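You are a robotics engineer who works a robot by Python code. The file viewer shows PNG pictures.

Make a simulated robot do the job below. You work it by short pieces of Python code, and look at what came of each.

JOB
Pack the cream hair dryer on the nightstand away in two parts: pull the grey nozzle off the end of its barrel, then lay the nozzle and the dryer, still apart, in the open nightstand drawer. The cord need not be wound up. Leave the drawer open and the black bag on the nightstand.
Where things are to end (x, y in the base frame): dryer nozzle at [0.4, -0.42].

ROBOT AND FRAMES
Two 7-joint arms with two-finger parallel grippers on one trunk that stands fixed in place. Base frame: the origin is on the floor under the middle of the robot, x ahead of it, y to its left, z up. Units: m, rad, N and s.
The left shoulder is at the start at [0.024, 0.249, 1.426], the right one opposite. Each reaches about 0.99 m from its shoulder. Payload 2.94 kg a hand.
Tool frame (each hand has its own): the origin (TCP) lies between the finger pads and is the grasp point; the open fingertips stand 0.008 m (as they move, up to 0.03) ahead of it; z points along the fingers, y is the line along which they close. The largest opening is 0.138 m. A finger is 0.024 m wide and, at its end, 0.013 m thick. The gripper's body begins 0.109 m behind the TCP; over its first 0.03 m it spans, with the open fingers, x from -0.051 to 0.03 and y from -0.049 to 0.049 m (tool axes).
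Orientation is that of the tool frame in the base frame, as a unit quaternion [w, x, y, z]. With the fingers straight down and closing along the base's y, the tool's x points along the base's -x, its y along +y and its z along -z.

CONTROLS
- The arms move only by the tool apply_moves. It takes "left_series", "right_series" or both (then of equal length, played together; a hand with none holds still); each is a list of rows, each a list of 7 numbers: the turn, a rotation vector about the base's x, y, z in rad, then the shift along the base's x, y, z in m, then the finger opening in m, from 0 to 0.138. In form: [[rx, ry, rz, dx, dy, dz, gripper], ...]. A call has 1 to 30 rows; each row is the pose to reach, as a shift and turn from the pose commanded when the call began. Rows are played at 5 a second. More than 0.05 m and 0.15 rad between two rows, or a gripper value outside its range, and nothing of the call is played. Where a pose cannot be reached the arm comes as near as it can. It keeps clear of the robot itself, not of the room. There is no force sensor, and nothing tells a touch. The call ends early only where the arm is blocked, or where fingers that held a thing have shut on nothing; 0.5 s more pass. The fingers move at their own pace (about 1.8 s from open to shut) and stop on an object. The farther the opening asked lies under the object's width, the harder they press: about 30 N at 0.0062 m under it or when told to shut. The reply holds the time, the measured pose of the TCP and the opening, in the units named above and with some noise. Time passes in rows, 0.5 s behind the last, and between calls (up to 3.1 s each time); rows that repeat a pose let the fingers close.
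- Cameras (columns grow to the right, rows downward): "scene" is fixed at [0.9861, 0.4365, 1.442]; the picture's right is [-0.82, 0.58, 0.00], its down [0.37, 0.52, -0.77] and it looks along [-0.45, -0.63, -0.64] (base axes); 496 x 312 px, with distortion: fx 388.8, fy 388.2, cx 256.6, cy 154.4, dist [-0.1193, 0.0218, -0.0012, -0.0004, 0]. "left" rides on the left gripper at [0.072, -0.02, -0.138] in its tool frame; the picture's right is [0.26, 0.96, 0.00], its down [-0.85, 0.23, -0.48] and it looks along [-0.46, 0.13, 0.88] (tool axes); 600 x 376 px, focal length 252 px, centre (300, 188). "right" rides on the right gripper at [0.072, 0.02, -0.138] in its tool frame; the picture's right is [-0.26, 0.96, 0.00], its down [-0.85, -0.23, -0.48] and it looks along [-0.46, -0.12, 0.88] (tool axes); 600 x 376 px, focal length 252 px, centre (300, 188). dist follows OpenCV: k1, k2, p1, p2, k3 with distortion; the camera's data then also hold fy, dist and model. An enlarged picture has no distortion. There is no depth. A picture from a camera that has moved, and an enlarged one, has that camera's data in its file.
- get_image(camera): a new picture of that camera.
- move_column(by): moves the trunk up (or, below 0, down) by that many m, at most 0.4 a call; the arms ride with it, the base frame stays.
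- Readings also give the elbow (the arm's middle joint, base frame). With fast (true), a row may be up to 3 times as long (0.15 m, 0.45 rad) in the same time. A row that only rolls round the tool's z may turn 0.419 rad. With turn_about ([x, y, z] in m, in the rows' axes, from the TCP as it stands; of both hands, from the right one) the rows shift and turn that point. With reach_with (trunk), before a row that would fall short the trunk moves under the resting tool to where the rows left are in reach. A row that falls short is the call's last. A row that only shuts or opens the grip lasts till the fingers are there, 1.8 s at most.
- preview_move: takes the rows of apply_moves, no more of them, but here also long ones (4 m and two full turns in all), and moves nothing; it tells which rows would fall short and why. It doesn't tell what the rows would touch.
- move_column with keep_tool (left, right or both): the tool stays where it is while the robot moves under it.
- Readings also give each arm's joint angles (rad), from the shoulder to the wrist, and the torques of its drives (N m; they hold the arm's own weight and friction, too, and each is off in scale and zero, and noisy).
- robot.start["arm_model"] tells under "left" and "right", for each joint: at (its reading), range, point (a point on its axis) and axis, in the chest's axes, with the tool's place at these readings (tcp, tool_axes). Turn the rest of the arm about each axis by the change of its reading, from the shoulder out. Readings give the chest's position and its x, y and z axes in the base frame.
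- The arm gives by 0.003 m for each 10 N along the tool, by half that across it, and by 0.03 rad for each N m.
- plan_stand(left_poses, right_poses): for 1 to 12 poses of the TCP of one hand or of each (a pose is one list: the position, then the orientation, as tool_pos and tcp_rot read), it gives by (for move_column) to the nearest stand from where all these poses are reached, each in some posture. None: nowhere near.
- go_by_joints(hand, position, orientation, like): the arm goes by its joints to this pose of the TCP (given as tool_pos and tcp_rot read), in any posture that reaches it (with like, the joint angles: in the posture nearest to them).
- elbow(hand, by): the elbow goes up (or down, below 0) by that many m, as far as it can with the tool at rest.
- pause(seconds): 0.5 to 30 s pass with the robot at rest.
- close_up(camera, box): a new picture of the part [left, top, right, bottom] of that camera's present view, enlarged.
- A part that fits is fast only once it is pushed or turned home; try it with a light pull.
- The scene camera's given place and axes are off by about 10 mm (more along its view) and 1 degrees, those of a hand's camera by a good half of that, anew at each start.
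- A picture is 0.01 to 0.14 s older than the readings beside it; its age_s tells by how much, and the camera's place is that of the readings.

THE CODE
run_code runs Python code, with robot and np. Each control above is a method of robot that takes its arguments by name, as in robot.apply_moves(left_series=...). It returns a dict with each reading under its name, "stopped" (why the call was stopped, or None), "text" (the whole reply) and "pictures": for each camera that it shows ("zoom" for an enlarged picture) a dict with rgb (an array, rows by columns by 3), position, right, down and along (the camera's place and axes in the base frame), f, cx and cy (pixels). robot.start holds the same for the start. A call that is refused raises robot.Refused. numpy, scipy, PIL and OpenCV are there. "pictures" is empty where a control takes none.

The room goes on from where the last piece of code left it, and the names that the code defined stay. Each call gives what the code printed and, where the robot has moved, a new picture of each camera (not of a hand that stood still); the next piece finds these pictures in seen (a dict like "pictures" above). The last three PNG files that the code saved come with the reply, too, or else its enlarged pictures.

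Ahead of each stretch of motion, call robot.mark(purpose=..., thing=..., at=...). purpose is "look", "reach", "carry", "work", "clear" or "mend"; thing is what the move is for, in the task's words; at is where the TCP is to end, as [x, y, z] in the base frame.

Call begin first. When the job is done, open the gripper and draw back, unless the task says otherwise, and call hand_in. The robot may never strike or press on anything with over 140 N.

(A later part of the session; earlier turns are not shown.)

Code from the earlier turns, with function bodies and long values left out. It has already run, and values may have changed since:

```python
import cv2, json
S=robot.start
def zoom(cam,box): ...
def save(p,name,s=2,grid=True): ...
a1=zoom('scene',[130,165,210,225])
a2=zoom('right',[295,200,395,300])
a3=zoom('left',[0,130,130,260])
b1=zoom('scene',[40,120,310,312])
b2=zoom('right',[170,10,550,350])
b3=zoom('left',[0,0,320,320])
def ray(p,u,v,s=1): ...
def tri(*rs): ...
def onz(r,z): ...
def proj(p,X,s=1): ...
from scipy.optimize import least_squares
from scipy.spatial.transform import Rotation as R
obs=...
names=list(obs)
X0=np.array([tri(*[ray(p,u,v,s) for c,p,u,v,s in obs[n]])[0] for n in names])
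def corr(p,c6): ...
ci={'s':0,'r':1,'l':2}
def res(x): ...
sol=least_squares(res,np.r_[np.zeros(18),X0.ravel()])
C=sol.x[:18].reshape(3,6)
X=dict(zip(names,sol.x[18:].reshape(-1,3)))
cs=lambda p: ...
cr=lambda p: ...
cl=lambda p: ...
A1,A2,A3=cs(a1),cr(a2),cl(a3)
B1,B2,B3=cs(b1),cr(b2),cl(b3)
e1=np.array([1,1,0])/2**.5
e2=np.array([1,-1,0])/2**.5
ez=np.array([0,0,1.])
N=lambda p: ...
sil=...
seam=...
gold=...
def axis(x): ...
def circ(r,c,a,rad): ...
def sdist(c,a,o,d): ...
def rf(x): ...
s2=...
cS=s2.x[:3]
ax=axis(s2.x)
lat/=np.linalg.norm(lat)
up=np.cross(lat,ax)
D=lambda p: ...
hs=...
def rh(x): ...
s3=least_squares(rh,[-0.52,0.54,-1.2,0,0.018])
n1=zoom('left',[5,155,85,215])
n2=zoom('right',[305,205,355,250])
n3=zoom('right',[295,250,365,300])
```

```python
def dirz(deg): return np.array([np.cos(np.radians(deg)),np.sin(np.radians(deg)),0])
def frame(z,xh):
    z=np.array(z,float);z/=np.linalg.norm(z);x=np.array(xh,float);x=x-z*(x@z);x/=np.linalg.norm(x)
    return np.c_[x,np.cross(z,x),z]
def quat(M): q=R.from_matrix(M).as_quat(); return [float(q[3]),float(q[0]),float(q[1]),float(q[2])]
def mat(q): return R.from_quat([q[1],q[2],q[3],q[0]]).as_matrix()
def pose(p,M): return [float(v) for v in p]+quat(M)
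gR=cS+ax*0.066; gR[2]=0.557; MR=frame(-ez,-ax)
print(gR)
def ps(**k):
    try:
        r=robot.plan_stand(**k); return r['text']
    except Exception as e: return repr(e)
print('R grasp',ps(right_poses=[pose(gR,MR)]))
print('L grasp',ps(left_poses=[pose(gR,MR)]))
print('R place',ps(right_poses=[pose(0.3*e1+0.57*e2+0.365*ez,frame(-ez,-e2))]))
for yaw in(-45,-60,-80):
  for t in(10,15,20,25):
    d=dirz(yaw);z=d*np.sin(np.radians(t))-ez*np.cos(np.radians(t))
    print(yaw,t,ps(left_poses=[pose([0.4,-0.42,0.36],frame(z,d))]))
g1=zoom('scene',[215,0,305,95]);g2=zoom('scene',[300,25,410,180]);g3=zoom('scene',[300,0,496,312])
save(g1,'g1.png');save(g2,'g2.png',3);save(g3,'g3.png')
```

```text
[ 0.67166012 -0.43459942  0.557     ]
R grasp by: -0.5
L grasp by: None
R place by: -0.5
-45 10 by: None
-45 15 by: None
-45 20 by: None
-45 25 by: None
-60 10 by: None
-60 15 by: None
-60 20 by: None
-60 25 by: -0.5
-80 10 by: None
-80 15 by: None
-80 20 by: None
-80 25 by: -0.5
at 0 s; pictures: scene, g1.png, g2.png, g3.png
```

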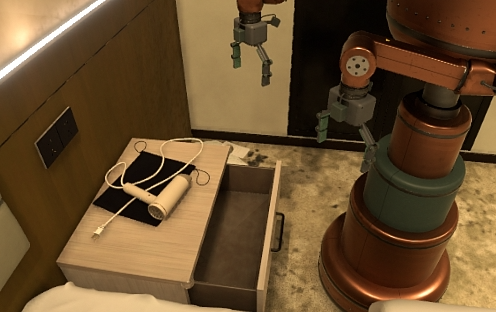

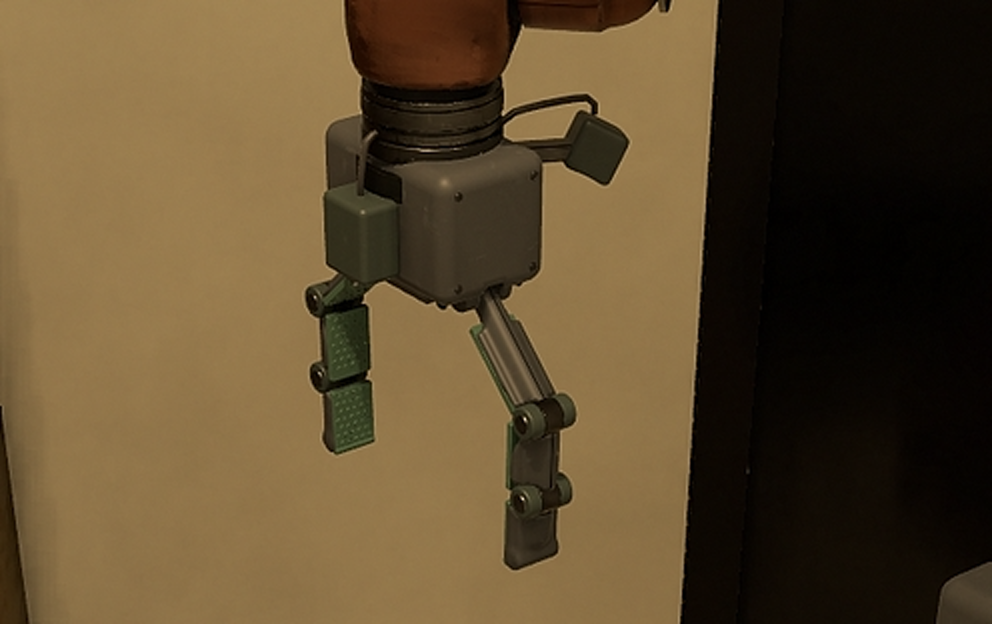

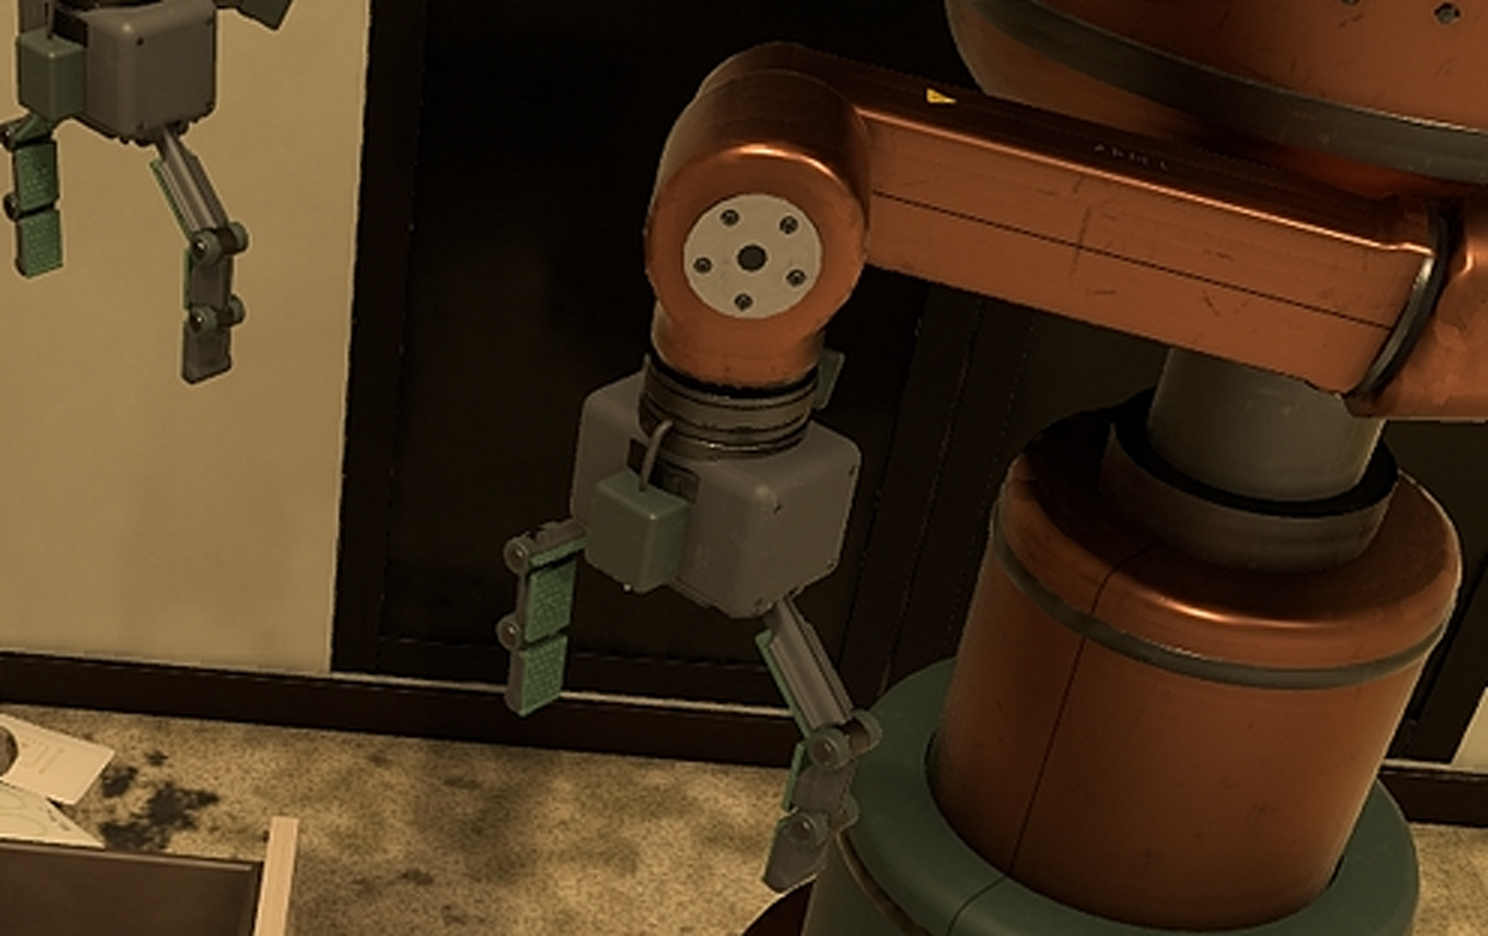

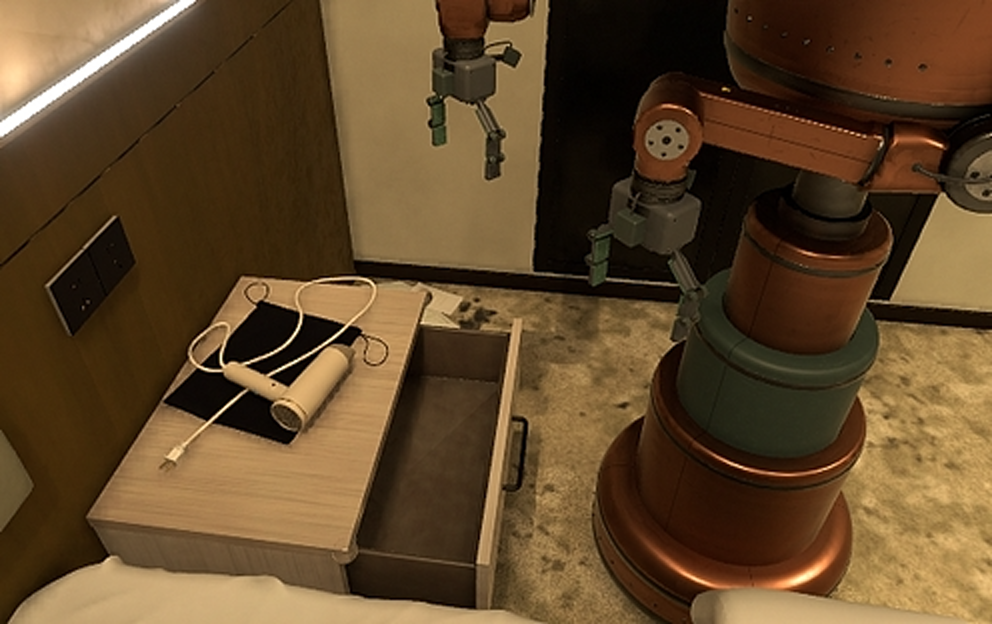

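```python
AM=S['arm_model']
def fk(h,q,cz):
    m=AM[h];Rm=np.eye(3);t=np.zeros(3);P=[]
    for i in range(7):
        p=np.array(m['point'][i]);a=np.array(m['axis'][i]);a=a/np.linalg.norm(a)
        P.append(Rm@p+t)
        Ri=cv2.Rodrigues(a*(q[i]-m['at'][i]))[0]
        t=t+Rm@(p-Ri@p);Rm=Rm@Ri
    CA=np.array(S['chest axes']).T;o=np.array([0.0015,-0.0013,cz])
    return CA@(Rm@np.array(m['tcp'])+t)+o,CA@Rm@np.array(m['tool_axes']).T,np.array(P)@CA.T+o
def ik(h,p,M,cz,q0,w=0.002):
    lo,hi=np.array(AM[h]['range']).T
    def f(q):
        a,b,_=fk(h,q,cz);return np.r_[a-p,0.3*R.from_matrix(b@M.T).as_rotvec(),w*(q-q0)]
    s=least_squares(f,np.clip(q0,lo+1e-3,hi-1e-3),bounds=(lo,hi))
    return s.x,np.linalg.norm(s.fun[:6])
qL0=np.array(S['left_joint angles']);qR0=np.array(S['right_joint angles'])
print(fk('left',qL0,1.4264)[0],fk('right',qR0,1.4264)[0])
G3=cs(g3)
print('duvet corner',tri(ray(G3,695,602,2),ray(B3,941,360,2)))
for z in(0.45,0.5,0.55,0.6):
    print(z,[N(onz(ray(B3,u,v,2),z))[:2] for u,v in[(680,462),(925,342),(350,738)]],[N(onz(ray(B1,u,v,3),z))[:2] for u,v in[(250,778),(640,828),(1200,910)]])
for cz in(0.93,0.88,0.84):
  for yaw,t in[(-45,15),(-45,20),(-60,20),(-60,25),(-75,25),(-90,25),(-90,30),(-100,35)]:
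    d=dirz(yaw);z=d*np.sin(np.radians(t))-ez*np.cos(np.radians(t))
    p=np.array([0.4,-0.42,0.34])-z*0.015
    q,e=ik('left',p,frame(z,d),cz,np.array([1.2,-0.2,-1.2,0.8,0,-1,-1.5]))
    P=fk('left',q,cz)[2]
    print(cz,yaw,t,q.round(2),round(e,4),'elbow',P[3].round(2),'e2 lean',np.degrees(np.arctan2(z@e2,-z[2])).round(1))
```

```text
[ 0.35058435 -0.04289718  0.82621045] [ 0.32904158 -0.46088365  0.8651754 ]
duvet corner (array([0.402 , 0.1991, 0.4437]), [0.0013, 0.0013])
0.45 [array([0.3948, 0.4085]), array([0.398 , 0.1527]), array([0.539 , 1.0076])] [array([0.4762, 1.0196]), array([0.4751, 0.768 ]), array([0.4799, 0.4259])]
0.5 [array([0.3712, 0.3922]), array([0.374 , 0.1614]), array([0.5013, 0.933 ])] [array([0.5026, 0.9877]), array([0.5016, 0.7487]), array([0.5061, 0.4237])]
0.55 [array([0.3474, 0.376 ]), array([0.3499, 0.1701]), array([0.4636, 0.8584])] [array([0.5291, 0.9559]), array([0.5281, 0.7294]), array([0.5325, 0.4216])]
0.6 [array([0.3238, 0.3597]), array([0.326 , 0.1786]), array([0.4258, 0.7838])] [array([0.5555, 0.924 ]), array([0.5546, 0.7101]), array([0.5588, 0.4195])]
0.93 -45 15 [ 1.13 -0.4  -1.75  0.9   0.93 -0.9  -2.13] 0.0581 elbow [0.28 0.03 0.75] e2 lean 15.0
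0.93 -45 20 [ 1.09 -0.4  -1.78  0.9   0.81 -0.86 -2.06] 0.0471 elbow [0.27 0.03 0.74] e2 lean 20.0
0.93 -60 20 [ 1.1  -0.4  -1.76  0.87  0.92 -0.8  -2.39] 0.0387 elbow [0.27 0.03 0.74] e2 lean 19.4
0.93 -60 25 [ 1.06 -0.4  -1.79  0.86  0.81 -0.74 -2.33] 0.0263 elbow [0.27 0.03 0.73] e2 lean 24.2
0.93 -75 25 [ 1.09 -0.4  -1.76  0.82  1.01 -0.68 -2.74] 0.0222 elbow [0.27 0.03 0.74] e2 lean 22.0
0.93 -90 25 [ 1.24 -0.4  -1.91  0.84  1.33 -0.55 -3.  ] 0.0299 elbow [0.29 0.02 0.77] e2 lean 18.2
0.93 -90 30 [ 1.25 -0.4  -1.99  0.83  1.39 -0.42 -3.  ] 0.0208 elbow [0.29 0.02 0.77] e2 lean 22.2
0.93 -100 35 [ 1.39 -0.4  -2.24  0.92  1.55 -0.12 -3.  ] 0.0391 elbow [0.3  0.01 0.8 ] e2 lean 21.9
0.88 -45 15 [ 1.26 -0.4  -1.72  0.96  1.03 -0.96 -2.11] 0.0429 elbow [0.29 0.02 0.73] e2 lean 15.0
0.88 -45 20 [ 1.22 -0.4  -1.74  0.97  0.91 -0.93 -2.04] 0.0318 elbow [0.29 0.02 0.72] e2 lean 20.0
0.88 -60 20 [ 1.23 -0.4  -1.73  0.93  1.01 -0.86 -2.37] 0.0227 elbow [0.29 0.02 0.72] e2 lean 19.4
0.88 -60 25 [ 1.19 -0.4  -1.75  0.93  0.91 -0.81 -2.31] 0.0097 elbow [0.29 0.02 0.71] e2 lean 24.2
0.88 -75 25 [ 1.21 -0.4  -1.71  0.87  1.09 -0.75 -2.73] 0.0047 elbow [0.29 0.02 0.72] e2 lean 22.0
0.88 -90 25 [ 1.41 -0.4  -1.92  0.9   1.5  -0.56 -3.  ] 0.0148 elbow [0.3  0.01 0.77] e2 lean 18.2
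0.88 -90 30 [ 1.42 -0.38 -1.98  0.92  1.55 -0.42 -3.  ] 0.0072 elbow [0.31 0.01 0.77] e2 lean 22.2
0.88 -100 35 [ 1.5  -0.34 -2.13  1.05  1.56 -0.17 -3.  ] 0.0295 elbow [0.33 0.02 0.79] e2 lean 21.9
0.84 -45 15 [ 1.37 -0.4  -1.69  0.99  1.13 -1.   -2.09] 0.0318 elbow [0.3  0.01 0.72] e2 lean 15.0
0.84 -45 20 [ 1.34 -0.4  -1.72  1.01  1.01 -0.97 -2.02] 0.0206 elbow [0.3  0.01 0.71] e2 lean 20.0
0.84 -60 20 [ 1.34 -0.4  -1.7   0.97  1.1  -0.91 -2.36] 0.011 elbow [0.3  0.01 0.71] e2 lean 19.4
0.84 -60 25 [ 1.15 -0.4  -1.57  0.97  0.82 -0.97 -2.39] 0.0001 elbow [0.28 0.02 0.67] e2 lean 24.2
0.84 -75 25 [ 1.06 -0.4  -1.41  0.94  0.84 -0.99 -2.84] 0.0001 elbow [0.28 0.03 0.65] e2 lean 22.0
0.84 -90 25 [ 1.5  -0.36 -1.86  0.97  1.55 -0.6  -3.  ] 0.0072 elbow [0.32 0.01 0.76] e2 lean 18.2
0.84 -90 30 [ 1.42 -0.31 -1.81  1.01  1.44 -0.55 -3.  ] 0.0007 elbow [0.33 0.03 0.74] e2 lean 22.2
0.84 -100 35 [ 1.57 -0.28 -2.04  1.14  1.56 -0.23 -3.  ] 0.024 elbow [0.34 0.03 0.78] e2 lean 21.9
at 0 s; pictures: none, as the robot has not moved
```

```python
rng=np.random.default_rng(0)
def multi(h,p,M,cz,n=14):
    lo,hi=np.array(AM[h]['range']).T;out=[]
    for i in range(n):
        q,e=ik(h,p,M,cz,rng.uniform(lo,hi),w=0.0005);out.append((e,q))
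    out.sort(key=lambda a:a[0]);return out
d=dirz(-60);t=25;z=d*np.sin(np.radians(t))-ez*np.cos(np.radians(t))
for e,q in multi('left',np.array([0.4,-0.42,0.36]),frame(z,d),0.926): print(round(e,4),q.round(2),fk('left',q,0.926)[2][3].round(2))
for q4 in np.arange(0.05,1.3,0.15):
    q=qL0.copy();q[3]=q4;P=fk('left',q,1)[2];print(round(q4,2),np.linalg.norm(P[5]-P[1]).round(4))
print(robot.plan_stand(left_poses=[pose([0.4,-0.42,0.36],frame(z,d))]))
```

```text
0.0275 [ 1.1  -0.4  -1.78  0.87  0.84 -0.75 -2.33] [0.27 0.03 0.74]
0.0353 [ 1.04 -0.4  -1.36  0.59 -2.27  0.76  0.25] [0.27 0.03 0.73]
0.0353 [ 1.04 -0.4  -1.36  0.59 -2.27  0.76  0.25] [0.27 0.03 0.73]
0.0353 [ 1.04 -0.4  -1.36  0.59 -2.27  0.76  0.25] [0.27 0.03 0.73]
0.0353 [ 1.04 -0.4  -1.36  0.59 -2.27  0.76  0.25] [0.27 0.03 0.73]
0.1003 [ 0.48 -0.4  -0.96  0.98  0.34 -0.95  3.  ] [0.17 0.07 0.63]
0.1129 [ 0.27 -0.4  -0.88  1.12  2.86  0.96  0.1 ] [0.12 0.07 0.61]
0.2485 [ 2.33 -0.4  -2.22  1.42 -2.86 -0.   -3.  ] [ 0.25 -0.06  1.05]
0.2485 [ 2.33 -0.4  -2.22  1.42 -2.86 -0.   -3.  ] [ 0.25 -0.06  1.05]
0.2485 [ 2.33 -0.4  -2.22  1.42 -2.86 -0.   -3.  ] [ 0.25 -0.06  1.05]
0.3875 [ 1.4  -0.4   2.57  0.03 -1.93 -1.14 -3.  ] [0.33 0.05 0.8 ]
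0.5762 [-1.15  2.57  0.83  2.51  0.49 -0.18 -1.82] [0.25 0.48 1.1 ]
0.5762 [-1.15  2.57  0.83  2.51  0.49 -0.18 -1.82] [0.25 0.48 1.1 ]
0.5875 [2.97 2.57 2.11 2.49 2.86 0.38 0.66] [-0.    0.57  0.8 ]
0.05 0.7244
0.2 0.726
0.35 0.7235
0.5 0.717
0.65 0.7065
0.8 0.692
0.95 0.6738
1.1 0.6517
1.25 0.6261
{'stopped': None, 'text': 'by: -0.5', 'by': -0.5, 'pictures': {}}
at 0 s; pictures: scene
```

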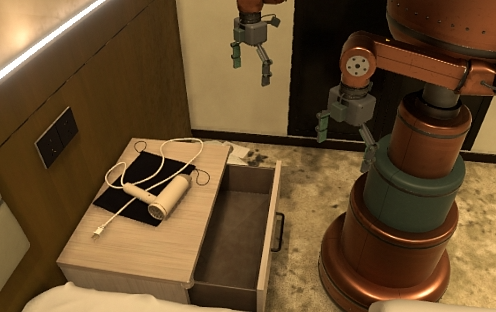

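```python
def show(r):
    for k,v in r.items():
        if k not in('pictures','text','arm_model'): print(k,v)
robot.mark(purpose='reach',thing='hair dryer',at=[float(v) for v in gR])
r=robot.move_column(by=-0.4,keep_tool='both');show(r)
```

```text
stopped None
time 1.2
left_tool_pos [0.3509, -0.043, 0.8254]
left_tcp_rot [0.0, 0.0, 1.0, 0.001]
left_finger_gap 0.1379
left_joint angles [0.131, -0.091, -0.864, 1.623, 0.033, -1.768, 0.913]
left_joint torques [8.49, -8.44, 0.66, 6.4, -1.08, 0.1, 0.01]
left_elbow [0.0892, 0.1886, 1.0479]
left hand out of reach, approached as far as the arm can row 1
right_tool_pos [0.3285, -0.4613, 0.8645]
right_tcp_rot [0.0, -0.002, 1.0, 0.0]
right_finger_gap 0.1381
right_joint angles [0.007, 1.295, -0.735, 2.065, 0.92, -1.117, 0.756]
right_joint torques [11.79, 10.83, 6.74, 4.66, -0.91, -0.09, -0.51]
right_elbow [0.0451, -0.6037, 1.2881]
trunk travel left (down, up) [-0.581, 0.153]
chest position [0.0032, -0.001, 1.4127]
chest axes [[1.0, 0.0, -0.0059], [0.0, 1.0, 0.0005], [0.0059, -0.0005, 1.0]]
at 1 s; pictures: scene
```

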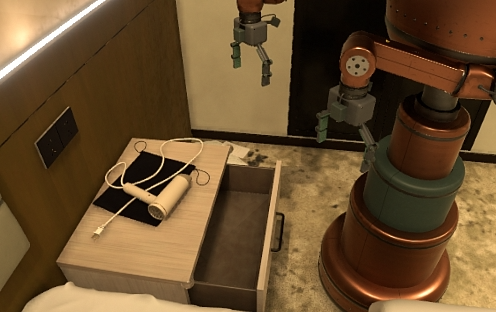

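```python
print(r['text'])
print(robot.preview_move(left_series=[[0,0,0,0,0,0.05*i,0.138] for i in range(1,9)])['text'])
print(robot.preview_move(right_series=[[0,0,0,0,0,0.05*i,0.138] for i in range(1,9)])['text'])
```

```text
time: 1.2
left_tool_pos: [0.3509, -0.043, 0.8254]
left_tcp_rot: [0.0, 0.0, 1.0, 0.001]
left_finger_gap: 0.1379
left_joint angles: [0.131, -0.091, -0.864, 1.623, 0.033, -1.768, 0.913]
left_joint torques: [8.49, -8.44, 0.66, 6.4, -1.08, 0.1, 0.01]
left_elbow: [0.0892, 0.1886, 1.0479]
left hand out of reach, approached as far as the arm can: row 1
right_tool_pos: [0.3285, -0.4613, 0.8645]
right_tcp_rot: [0.0, -0.002, 1.0, 0.0]
right_finger_gap: 0.1381
right_joint angles: [0.007, 1.295, -0.735, 2.065, 0.92, -1.117, 0.756]
right_joint torques: [11.79, 10.83, 6.74, 4.66, -0.91, -0.09, -0.51]
right_elbow: [0.0451, -0.6037, 1.2881]
trunk travel left (down, up): [-0.581, 0.153]
chest position: [0.0032, -0.001, 1.4127]
chest axes: [[1.0, 0.0, -0.0059], [0.0, 1.0, 0.0005], [0.0059, -0.0005, 1.0]]
every row is in reach
every row is in reach
at 1 s; pictures: scene
```

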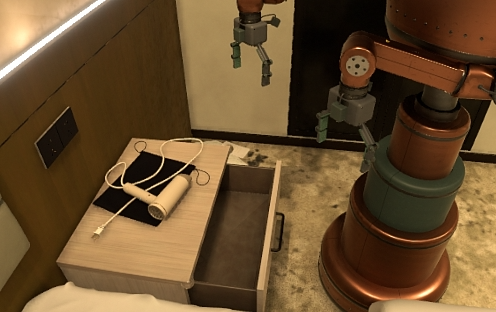

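```python
def boxpts(lo,hi,n=5):
    g=np.array(np.meshgrid(*[np.linspace(a,b,n) for a,b in zip(lo,hi)])).reshape(3,-1).T
    return g
def handpts(h,gap):
    P=[boxpts([-0.032,-0.049,-0.168],[0.032,0.049,-0.109],7),boxpts([-0.051,-0.02,-0.15],[-0.03,0.02,-0.109])]
    sy=-1 if h=='left' else 1
    al=np.array([-0.46,-sy*0.125,0.88]);rt=np.array([-sy*0.26,0.96,0]);dn=np.cross(al,rt)
    c=np.array([0.072,sy*0.02,-0.138])
    P.append(c+boxpts([-0.02,-0.013,-0.026],[0.02,0.013,0.002])@np.array([rt,dn,al]))
    for s in(-1,1):
        P.append(boxpts([-0.012,s*gap/2,-0.005],[0.012,s*(gap/2+0.013),0.028]))
        P.append(boxpts([-0.016,s*gap/2,-0.06],[0.016,s*(gap/2+0.02),-0.005]))
    a=np.linspace(0,2*np.pi,16)
    for zz,rr in[(-0.175,0.033),(-0.2,0.033),(-0.205,0.042),(-0.23,0.05),(-0.257,0.06),(-0.33,0.05)]:
        P.append(np.c_[rr*np.cos(a),rr*np.sin(a),a*0+zz])
    return np.vstack(P)
FZ=0.322
BOX={'top':([-0.15,0.647,0.46],[0.457,1.05,0.516]),'front':([-0.126,0.445,0.3],[0.433,0.463,0.487]),'inner':([-0.11,0.46,0.3],[0.417,0.476,0.457]),
     'sideR':([-0.112,0.46,0.3],[-0.098,0.9,0.457]),'sideL':([0.405,0.46,0.3],[0.419,0.9,0.457]),'floor':([-0.11,0.46,0.3],[0.417,0.9,FZ])}
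EN=np.array([e1,e2,ez])
def clear(W):
    Q=W@EN.T;o={}
    for k,(lo,hi) in BOX.items():
        d=np.maximum(np.array(lo)-Q,Q-np.array(hi))
        o[k]=round(float((np.linalg.norm(np.maximum(d,0),axis=1)+np.minimum(d.max(1),0)).min()),3)
    return o
for yaw in(-55,-70,-85,-100):
  for t in(20,23,26,30):
    for sx in(1,-1):
        d=dirz(yaw);z=d*np.sin(np.radians(t))-ez*np.cos(np.radians(t));M=frame(z,sx*d)
        p=np.array([0.4,-0.42,FZ+0.018])-z*0.018
        c=clear(handpts('left',0.07)@M.T+p)
        print(yaw,t,sx,ps(left_poses=[pose(p,M)]),c)
```

```text
-55 20 1 by: None {'top': 0.034, 'front': 0.01, 'inner': 0.005, 'sideR': 0.028, 'sideL': 0.357, 'floor': 0.004}
-55 20 -1 by: None {'top': 0.059, 'front': -0.009, 'inner': 0.003, 'sideR': 0.028, 'sideL': 0.357, 'floor': 0.004}
-55 23 1 by: None {'top': 0.044, 'front': 0.002, 'inner': -0.001, 'sideR': 0.029, 'sideL': 0.355, 'floor': 0.004}
-55 23 -1 by: None {'top': 0.066, 'front': -0.009, 'inner': 0.004, 'sideR': 0.029, 'sideL': 0.355, 'floor': 0.004}
-55 26 1 by: None {'top': 0.053, 'front': -0.004, 'inner': -0.007, 'sideR': 0.029, 'sideL': 0.354, 'floor': 0.004}
-55 26 -1 by: None {'top': 0.073, 'front': -0.009, 'inner': 0.004, 'sideR': 0.029, 'sideL': 0.354, 'floor': 0.004}
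-55 30 1 by: -0.5 {'top': 0.065, 'front': -0.009, 'inner': -0.008, 'sideR': 0.029, 'sideL': 0.351, 'floor': 0.003}
-55 30 -1 by: -0.5 {'top': 0.083, 'front': -0.006, 'inner': -0.004, 'sideR': 0.029, 'sideL': 0.351, 'floor': 0.003}
-70 20 1 by: -0.5 {'top': 0.028, 'front': 0.013, 'inner': 0.007, 'sideR': 0.031, 'sideL': 0.338, 'floor': 0.004}
-70 20 -1 by: -0.5 {'top': 0.055, 'front': -0.009, 'inner': -0.002, 'sideR': 0.031, 'sideL': 0.338, 'floor': 0.004}
-70 23 1 by: -0.5 {'top': 0.036, 'front': 0.006, 'inner': 0.001, 'sideR': 0.032, 'sideL': 0.334, 'floor': 0.004}
-70 23 -1 by: -0.5 {'top': 0.061, 'front': -0.009, 'inner': -0.001, 'sideR': 0.032, 'sideL': 0.334, 'floor': 0.004}
-70 26 1 by: -0.5 {'top': 0.045, 'front': 0.0, 'inner': -0.005, 'sideR': 0.032, 'sideL': 0.33, 'floor': 0.004}
-70 26 -1 by: -0.5 {'top': 0.068, 'front': -0.009, 'inner': -0.001, 'sideR': 0.032, 'sideL': 0.33, 'floor': 0.004}
-70 30 1 by: -0.5 {'top': 0.056, 'front': -0.009, 'inner': -0.007, 'sideR': 0.033, 'sideL': 0.321, 'floor': 0.003}
-70 30 -1 by: -0.5 {'top': 0.076, 'front': -0.009, 'inner': -0.006, 'sideR': 0.033, 'sideL': 0.323, 'floor': 0.003}
-85 20 1 by: -0.5 {'top': 0.021, 'front': 0.018, 'inner': 0.013, 'sideR': 0.037, 'sideL': 0.325, 'floor': 0.004}
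-85 20 -1 by: -0.5 {'top': 0.046, 'front': -0.009, 'inner': -0.006, 'sideR': 0.037, 'sideL': 0.325, 'floor': 0.004}
-85 23 1 by: -0.5 {'top': 0.029, 'front': 0.01, 'inner': 0.008, 'sideR': 0.037, 'sideL': 0.317, 'floor': 0.004}
-85 23 -1 by: -0.5 {'top': 0.051, 'front': -0.009, 'inner': -0.007, 'sideR': 0.037, 'sideL': 0.316, 'floor': 0.004}
-85 26 1 by: -0.5 {'top': 0.036, 'front': 0.004, 'inner': 0.001, 'sideR': 0.037, 'sideL': 0.307, 'floor': 0.004}
-85 26 -1 by: -0.5 {'top': 0.056, 'front': -0.009, 'inner': -0.008, 'sideR': 0.037, 'sideL': 0.306, 'floor': 0.004}
-85 30 1 by: -0.5 {'top': 0.045, 'front': -0.003, 'inner': -0.005, 'sideR': 0.037, 'sideL': 0.293, 'floor': 0.003}
-85 30 -1 by: -0.5 {'top': 0.063, 'front': -0.009, 'inner': -0.008, 'sideR': 0.037, 'sideL': 0.292, 'floor': 0.003}
-100 20 1 by: None {'top': 0.018, 'front': 0.026, 'inner': 0.02, 'sideR': 0.044, 'sideL': 0.311, 'floor': 0.004}
-100 20 -1 by: None {'top': 0.035, 'front': -0.003, 'inner': -0.001, 'sideR': 0.044, 'sideL': 0.298, 'floor': 0.004}
-100 23 1 by: -0.5 {'top': 0.024, 'front': 0.02, 'inner': 0.015, 'sideR': 0.044, 'sideL': 0.298, 'floor': 0.004}
-100 23 -1 by: -0.5 {'top': 0.039, 'front': -0.006, 'inner': -0.006, 'sideR': 0.044, 'sideL': 0.292, 'floor': 0.004}
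-100 26 1 by: -0.5 {'top': 0.029, 'front': 0.015, 'inner': 0.01, 'sideR': 0.044, 'sideL': 0.286, 'floor': 0.004}
-100 26 -1 by: -0.5 {'top': 0.042, 'front': -0.008, 'inner': -0.008, 'sideR': 0.044, 'sideL': 0.286, 'floor': 0.004}
-100 30 1 by: -0.5 {'top': 0.036, 'front': 0.007, 'inner': 0.004, 'sideR': 0.044, 'sideL': 0.27, 'floor': 0.003}
-100 30 -1 by: -0.5 {'top': 0.048, 'front': -0.008, 'inner': -0.008, 'sideR': 0.044, 'sideL': 0.27, 'floor': 0.003}
at 1 s; pictures: scene
```

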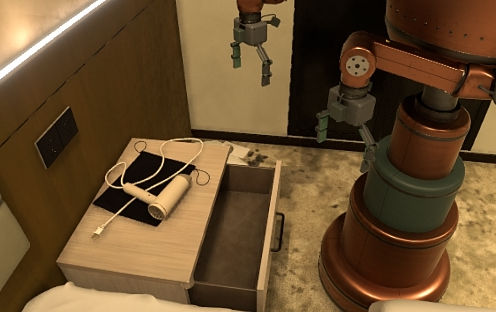

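```python
def okL(p,M): return robot.plan_stand(left_poses=[pose(p,M)])['by']
def okR(p,M): return robot.plan_stand(right_poses=[pose(p,M)])['by']
for nm,ok,sh,yaws in(('R',okR,np.array([0.02,-0.25,0]),(0,-90)),('L',okL,np.array([0.02,0.25,0]),(0,-55))):
  for yaw in yaws:
    for zz in(0.36,0.6,0.85):
        lo,hi=0.5,1.1;by=None
        for i in range(7):
            m=(lo+hi)/2;b=ok(sh+dirz(yaw)*m+ez*zz,frame(-ez,-dirz(yaw)))
            if b is None:hi=m
            else:lo=m;by=b
        print(nm,yaw,zz,round(lo,3),by)
```

```text
R 0 0.36 0.763 -0.5
R 0 0.6 0.823 -0.5
R 0 0.85 0.795 -0.5
R -90 0.36 0.622 -0.5
R -90 0.6 0.683 -0.5
R -90 0.85 0.692 -0.3
L 0 0.36 0.767 -0.5
L 0 0.6 0.823 -0.5
L 0 0.85 0.795 -0.5
L -55 0.36 0.702 -0.5
L -55 0.6 0.763 -0.5
L -55 0.85 0.734 -0.4
at 1 s; pictures: scene
```

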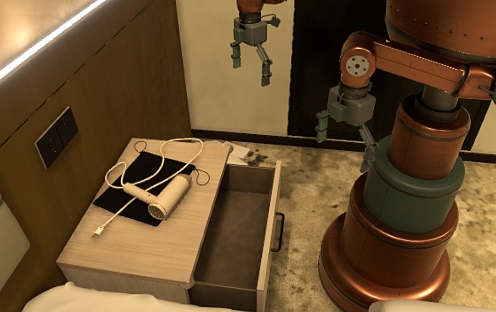

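```python
def fk(h,q,ch):
    m=AM[h];Rm=np.eye(3);t=np.zeros(3);P=[]
    for i in range(7):
        p=np.array(m['point'][i]);a=np.array(m['axis'][i]);a=a/np.linalg.norm(a)
        P.append(Rm@p+t)
        Ri=cv2.Rodrigues(a*(q[i]-m['at'][i]))[0]
        t=t+Rm@(p-Ri@p);Rm=Rm@Ri
    o,CA=ch
    return CA@(Rm@np.array(m['tcp'])+t)+o,CA@Rm@np.array(m['tool_axes']).T,np.array(P)@CA.T+o
def chest(r): return np.array(r['chest position']),np.array(r['chest axes']).T
def lean(yaw,t):
    d=dirz(yaw);t=np.radians(t);return frame(d*np.sin(t)-ez*np.cos(t),d*np.cos(t)+ez*np.sin(t))
for pitch in(0.05,0.3):
  ch=(np.array([0.09,0,0.88]),R.from_rotvec([0,pitch,0]).as_matrix())
  for yaw,t in((-80,20),):
    M=lean(yaw,t);p=np.array([0.4,-0.42,FZ+0.018])-M[:,2]*0.018
    print('place',pitch)
    for e,q in multi('left',p,M,ch,16):
        if e<0.03: print(round(e,4),q.round(2),fk('left',q,ch)[2][3].round(2))
  M=lean(-55,85);p=0.3*e1+0.54*e2+0.72*ez
  print('pull',p)
  for e,q in multi('left',p,M,ch,12):
        if e<0.003: print(round(e,4),q.round(2),fk('left',q,ch)[2][3].round(2))
```

```text
place 0.05
0.0055 [ 1.23 -0.4  -1.71  1.06  1.01 -0.92 -2.64] [0.37 0.02 0.71]
0.014 [ 1.19 -0.4  -1.44  0.73 -2.05  0.92  0.02] [0.37 0.02 0.71]
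0.014 [ 1.19 -0.4  -1.44  0.73 -2.05  0.92  0.02] [0.37 0.02 0.71]
0.014 [ 1.19 -0.4  -1.44  0.73 -2.05  0.92  0.02] [0.37 0.02 0.71]
0.014 [ 1.19 -0.4  -1.44  0.73 -2.05  0.92  0.02] [0.37 0.02 0.71]
0.014 [ 1.19 -0.4  -1.44  0.73 -2.05  0.92  0.02] [0.37 0.02 0.71]
0.014 [ 1.19 -0.4  -1.45  0.73 -2.05  0.92  0.02] [0.37 0.02 0.71]
pull [ 0.5939697  -0.16970563  0.72      ]
0.0 [ 1.68  0.63 -2.05  2.01 -0.73 -0.94 -0.7 ] [0.5  0.33 0.94]
0.0 [ 0.26 -0.12 -0.65  2.17  0.29 -0.93  2.97] [0.21 0.18 0.52]
0.0 [ 0.27 -0.1  -0.66  2.17  0.28 -0.91  3.  ] [0.21 0.19 0.52]
0.0 [ 0.68  0.43 -0.71  2.05 -2.7   0.64  0.37] [0.37 0.36 0.62]
0.0 [ 1.56  0.68 -1.6   2.2   2.86  0.89  1.88] [0.49 0.35 0.91]
0.0 [ 0.15 -0.38 -0.2   1.98 -2.46  1.06 -0.87] [0.17 0.1  0.54]
0.0 [ 1.56  0.68 -1.6   2.2   2.86  0.89  1.88] [0.49 0.35 0.91]
place 0.3
0.0 [ 1.42 -0.39 -1.34  0.66 -2.11  0.97 -0.02] [0.36 0.   0.7 ]
0.0 [ 1.78 -0.38 -1.96  1.08  1.32 -0.68 -2.47] [ 0.38 -0.02  0.78]
0.0 [ 1.3  -0.4  -1.14  0.69 -2.36  1.05 -0.08] [0.34 0.01 0.68]
0.0 [ 1.66 -0.4  -1.79  0.63 -1.56  0.76  0.04] [ 0.37 -0.02  0.75]
0.0001 [ 1.66 -0.4  -1.79  0.63 -1.56  0.76  0.04] [ 0.37 -0.02  0.75]
pull [ 0.5939697  -0.16970563  0.72      ]
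0.0 [ 2.39  0.39 -2.57  2.03 -0.64 -1.26 -0.16] [0.47 0.18 1.06]
0.0 [ 1.05  0.6  -0.79  2.1  -2.84  0.65  0.68] [0.4  0.38 0.66]
0.0 [ 1.82  0.75 -1.94  2.03 -0.71 -0.89 -0.83] [0.5  0.35 0.9 ]
0.0 [ 0.41 -0.4  -0.43  2.19  0.33 -1.11  2.62] [0.16 0.08 0.54]
0.0 [ 1.3   0.72 -1.4   2.07 -0.52 -0.68 -1.49] [0.45 0.39 0.73]
0.0 [ 0.83  0.41 -0.93  2.14 -0.06 -0.69 -2.44] [0.34 0.33 0.58]
0.0 [ 0.53 -0.08 -0.59  2.19  0.27 -0.94  3.  ] [0.21 0.18 0.52]
0.0 [ 1.86  0.75 -1.65  2.22  2.86  0.92  1.93] [0.5  0.34 0.92]
at 1 s; pictures: none, as the robot has not moved
```

```python
CMD={'left':[np.array(r['left_tool_pos']),mat(r['left_tcp_rot']),0.138],'right':[np.array(r['right_tool_pos']),mat(r['right_tcp_rot']),0.138]}
def sync(r,hands=('left','right')):
    for h in hands:
        CMD[h][0]=np.array(r[h+'_tool_pos']);CMD[h][1]=mat(r[h+'_tcp_rot'])
def ease(n,k=0.5):
    s=np.arange(1,n+1)/n; return (1-k)*s+k*(3*s**2-2*s**3)
def torows(h,L):
    p0,M0,_=CMD[h]
    return [[float(v) for v in np.r_[R.from_matrix(M@M0.T).as_rotvec(),p-p0,g]] for p,M,g in L]
def steps(h,L):
    A=[CMD[h]]+list(L)
    return max(np.linalg.norm(a[0]-b[0]) for a,b in zip(A,A[1:])).round(4),max(R.from_matrix(a[1]@b[1].T).magnitude() for a,b in zip(A,A[1:]))
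def line(a,b,n,k=0.5):
    rv=R.from_matrix(b[1]@a[1].T).as_rotvec()
    return [(a[0]+(b[0]-a[0])*s,R.from_rotvec(rv*s).as_matrix()@a[1],a[2]+(b[2]-a[2])*s) for s in ease(n,k)]
def prev(L=None,Rr=None):
    k={}
    if L:k['left_series']=torows('left',L);print('L steps',len(L),steps('left',L))
    if Rr:k['right_series']=torows('right',Rr);print('R steps',len(Rr),steps('right',Rr))
    t=robot.preview_move(**k)['text'];print(t);return t
def play(L=None,Rr=None,**kw):
    global r
    k={}
    if L:k['left_series']=torows('left',L)
    if Rr:k['right_series']=torows('right',Rr)
    r=robot.apply_moves(**k,**kw);print(r['text'])
    for h,Q in(('left',L),('right',Rr)):
        if Q:
            CMD[h]=list(Q[-1]);print(h,'err',(np.array(r[h+'_tool_pos'])-Q[-1][0]).round(4),R.from_matrix(mat(r[h+'_tcp_rot'])@Q[-1][1].T).as_rotvec().round(3))
    return r
n=30
p0,M0,_=CMD['left'];M1=lean(-45,60);p1=np.array([0.60,-0.10,0.95])
rv=R.from_matrix(M1@M0.T).as_rotvec();an=np.linalg.norm(rv);print(rv,an)
rv=rv/an*(an-2*np.pi) if rv[2]>0 else rv
L=[(p0+(p1-p0)*(1-(1-s)**1.5),R.from_rotvec(rv*s).as_matrix()@M0,0.138+(0.085-0.138)*s) for s in ease(n,0.25)]
Rr=line(CMD['right'],(np.array([0.645,-0.445,0.905]),MR,0.10),n)
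prev(L,Rr)
q=np.array(r['left_joint angles'])
for p,M,g in L[::3]+L[-1:]:
    q,e=ik('left',p,M,chest(r),q);print(q.round(2),round(e,4),(p-0.257*M[:,2]).round(2))
```

```text
[-1.20851048  0.49813085  2.09220112] 2.4669692832296923
L steps 30 (np.float64(0.0129), 0.14303743023101084)
R steps 30 (np.float64(0.0133), 0.021829937052155437)
left hand would fall short: row 24, 25, 26, 27, 28 (row 24: the arm would meet the robot's body; short by 0.001 m and 0.698 rad; another posture of the arm reaches the last pose; with reach_with the robot looks for a place from which the rows are in reach)
[ 0.18 -0.09 -0.9   1.59  0.03 -1.79  0.87] 0.0 [ 0.35 -0.06  1.09]
[ 0.32 -0.09 -1.01  1.49  0.02 -1.83  0.73] 0.0 [ 0.36 -0.1   1.1 ]
[ 0.46 -0.09 -1.16  1.41  0.   -1.85  0.54] 0.0 [ 0.36 -0.14  1.1 ]
[ 0.58 -0.06 -1.32  1.36 -0.02 -1.82  0.33] 0.0 [ 0.34 -0.16  1.09]
[ 0.69 -0.01 -1.49  1.36 -0.05 -1.75  0.11] 0.0 [ 0.33 -0.15  1.08]
[ 0.8   0.08 -1.66  1.41 -0.09 -1.64 -0.1 ] 0.0 [ 0.32 -0.13  1.06]
[ 0.92  0.18 -1.82  1.47 -0.16 -1.48 -0.29] 0.0 [ 0.33 -0.09  1.05]
[ 1.05  0.28 -1.96  1.52 -0.24 -1.27 -0.44] 0.0 [ 0.35 -0.04  1.05]
[ 1.19  0.35 -2.09  1.52 -0.36 -1.03 -0.55] 0.0 [0.38 0.01 1.06]
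[ 1.29  0.4  -2.18  1.47 -0.52 -0.78 -0.59] 0.0 [0.42 0.04 1.07]
[ 1.34  0.42 -2.2   1.43 -0.66 -0.62 -0.59] 0.0 [0.44 0.06 1.08]
at 1 s; pictures: scene
```

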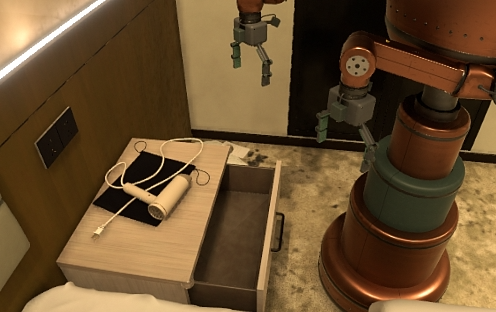

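```python
def pathL(p1,yaw,t1,n=30,pw=1.0):
    M1=lean(yaw,t1);w0=p0-0.257*M0[:,2];w1=p1-0.257*M1[:,2];out=[]
    for s in ease(n,0.15):
        M=lean(yaw,t1*s**pw)@R.from_rotvec([0,0,-np.radians(180-yaw)*(1-s)]).as_matrix()
        out.append((w0+(w1-w0)*(1-(1-s)**1.5)+0.257*M[:,2],M,0.138+(0.085-0.138)*s))
    return out
for p1,yaw,t1 in(([0.60,-0.10,0.95],-45,60),([0.60,-0.10,0.95],-45,40),([0.60,-0.05,0.95],-45,45),([0.60,-0.1,0.95],-45,25)):
    L=pathL(np.array(p1),yaw,t1);prev(L,Rr)
```

```text
L steps 30 (np.float64(0.0108), 0.1455813988252837)
R steps 30 (np.float64(0.0133), 0.021829937052155437)
left hand would fall short: row 24, 25, 26, 27, 28 (row 24: the arm would meet the robot's body; short by 0.001 m and 0.489 rad; another posture of the arm reaches the last pose; with reach_with the robot looks for a place from which the rows are in reach)
L steps 30 (np.float64(0.011), 0.14287562420076574)
R steps 30 (np.float64(0.0133), 0.021829937052155437)
left hand would fall short: row 24, 25, 26, 27, 28, 29 (row 24: the arm would meet the robot's body; short by 0.001 m and 0.698 rad; another posture of the arm reaches the last pose; with reach_with the robot looks for a place from which the rows are in reach)
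L steps 30 (np.float64(0.0108), 0.14345487157418282)
R steps 30 (np.float64(0.0133), 0.021829937052155437)
left hand would fall short: row 24, 25, 26, 27, 28 (row 24: the arm would meet the robot's body; short by 0.001 m and 0.524 rad; another posture of the arm reaches the last pose; with reach_with the robot looks for a place from which the rows are in reach)
L steps 30 (np.float64(0.0116), 0.14153780547319633)
R steps 30 (np.float64(0.0133), 0.021829937052155437)
left hand would fall short: row 24, 25, 26, 27, 28, 29, 30 (row 24: the arm would meet the robot's body; short by 0.001 m and 0.733 rad; another posture of the arm reaches the last pose; with reach_with the robot looks for a place from which the rows are in reach)
at 1 s; pictures: scene
```

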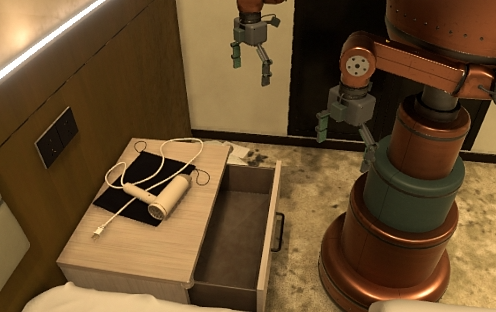

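```python
def torows(h,L):
    p0,M0,_=CMD[h];out=[];last=np.zeros(3)
    for p,M,g in L:
        v=R.from_matrix(M@M0.T).as_rotvec();a=np.linalg.norm(v)
        if a>1e-6:
            v2=v/a*(a-2*np.pi)
            if np.linalg.norm(v2-last)<np.linalg.norm(v-last):v=v2
        last=v;out.append([float(x) for x in np.r_[v,p-p0,g]])
    return out
for p1,yaw,t1 in(([0.60,-0.10,0.95],-45,45),([0.60,-0.10,0.95],-45,60)):
    L=pathL(np.array(p1),yaw,t1);prev(L,Rr);A=np.array(torows('left',L));print(np.linalg.norm(np.diff(A[:,:3],axis=0),axis=1).max())
```

```text
L steps 30 (np.float64(0.0109), 0.14345487157418282)
R steps 30 (np.float64(0.0133), 0.021829937052155437)
every row is in reach
0.15254186550549118
L steps 30 (np.float64(0.0108), 0.1455813988252837)
R steps 30 (np.float64(0.0133), 0.021829937052155437)
every row is in reach
0.17208913274868382
at 1 s; pictures: scene
```

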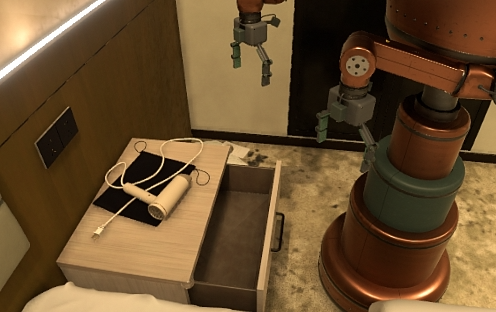

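```python
L=pathL(np.array([0.60,-0.10,0.93]),-45,40);A=np.array(torows('left',L));print(np.linalg.norm(np.diff(A[:,:3],axis=0),axis=1).max())
if 'every row' in prev(L,Rr):
    robot.mark(purpose='reach',thing='hair dryer',at=[float(v) for v in gR])
    play(L,Rr)
```

```text
0.14597861901935363
L steps 30 (np.float64(0.0107), 0.14287562420076574)
R steps 30 (np.float64(0.0133), 0.021829937052155437)
every row is in reach
time: 7.9
left_tool_pos: [0.5996, -0.1016, 0.9313]
left_tcp_rot: [0.13, 0.869, -0.359, 0.316]
left_finger_gap: 0.0841
left_joint angles: [1.11, 0.463, -1.714, 1.557, 0.377, -0.634, -1.93]
left_joint torques: [19.15, 2.7, 12.99, 1.85, -1.15, 0.49, 0.0]
left_elbow: [0.3714, 0.3249, 1.2708]
right_tool_pos: [0.6454, -0.4457, 0.9046]
right_tcp_rot: [0.001, -0.259, 0.966, 0.002]
right_finger_gap: 0.1013
right_joint angles: [0.815, 0.794, -0.895, 1.047, 1.178, -1.335, -0.206]
right_joint torques: [33.75, 9.39, 6.33, 3.48, -1.18, 0.04, -0.44]
right_elbow: [0.2986, -0.4621, 1.2494]
left joints allow a turn about the tool's z of: [2.793, -3.491]
right joints allow a turn about the tool's z of: [3.665, -2.793]
trunk travel left (down, up): [-0.581, 0.153]
chest position: [0.0034, -0.0009, 1.4127]
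chest axes: [[1.0, 0.0, -0.0061], [0.0, 1.0, 0.0003], [0.0061, -0.0003, 1.0]]
left err [-0.0004 -0.0016  0.0013] [0.001 0.    0.002]
right err [ 0.0004 -0.0007 -0.0004] [ 0.004 -0.001 -0.004]
at 8 s; pictures: scene, right, left
```

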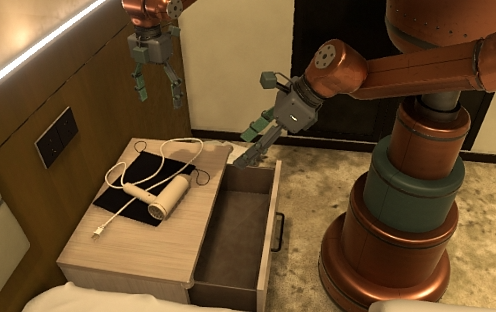

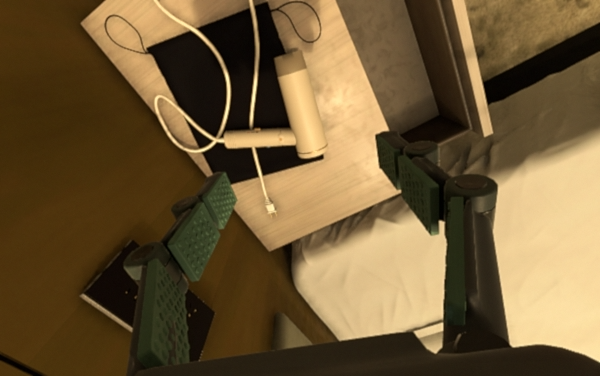

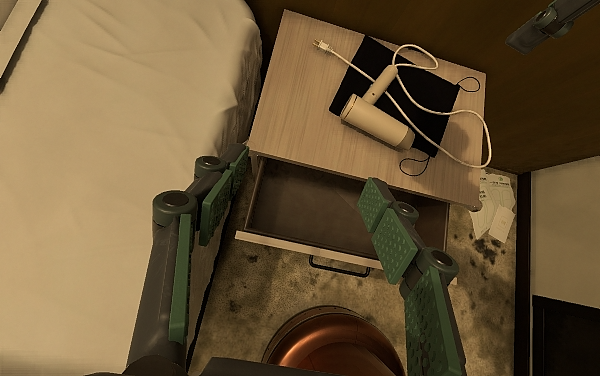

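```python
r1=r
c1=zoom('left',[225,0,500,290]);c2=zoom('right',[70,0,500,260]);c3=zoom('left',[320,50,440,160])
save(c1,'c1.png',2.5);save(c2,'c2.png',2.5);save(c3,'c3.png')
```

```text
at 8 s; pictures: c1.png, c2.png, c3.png
```

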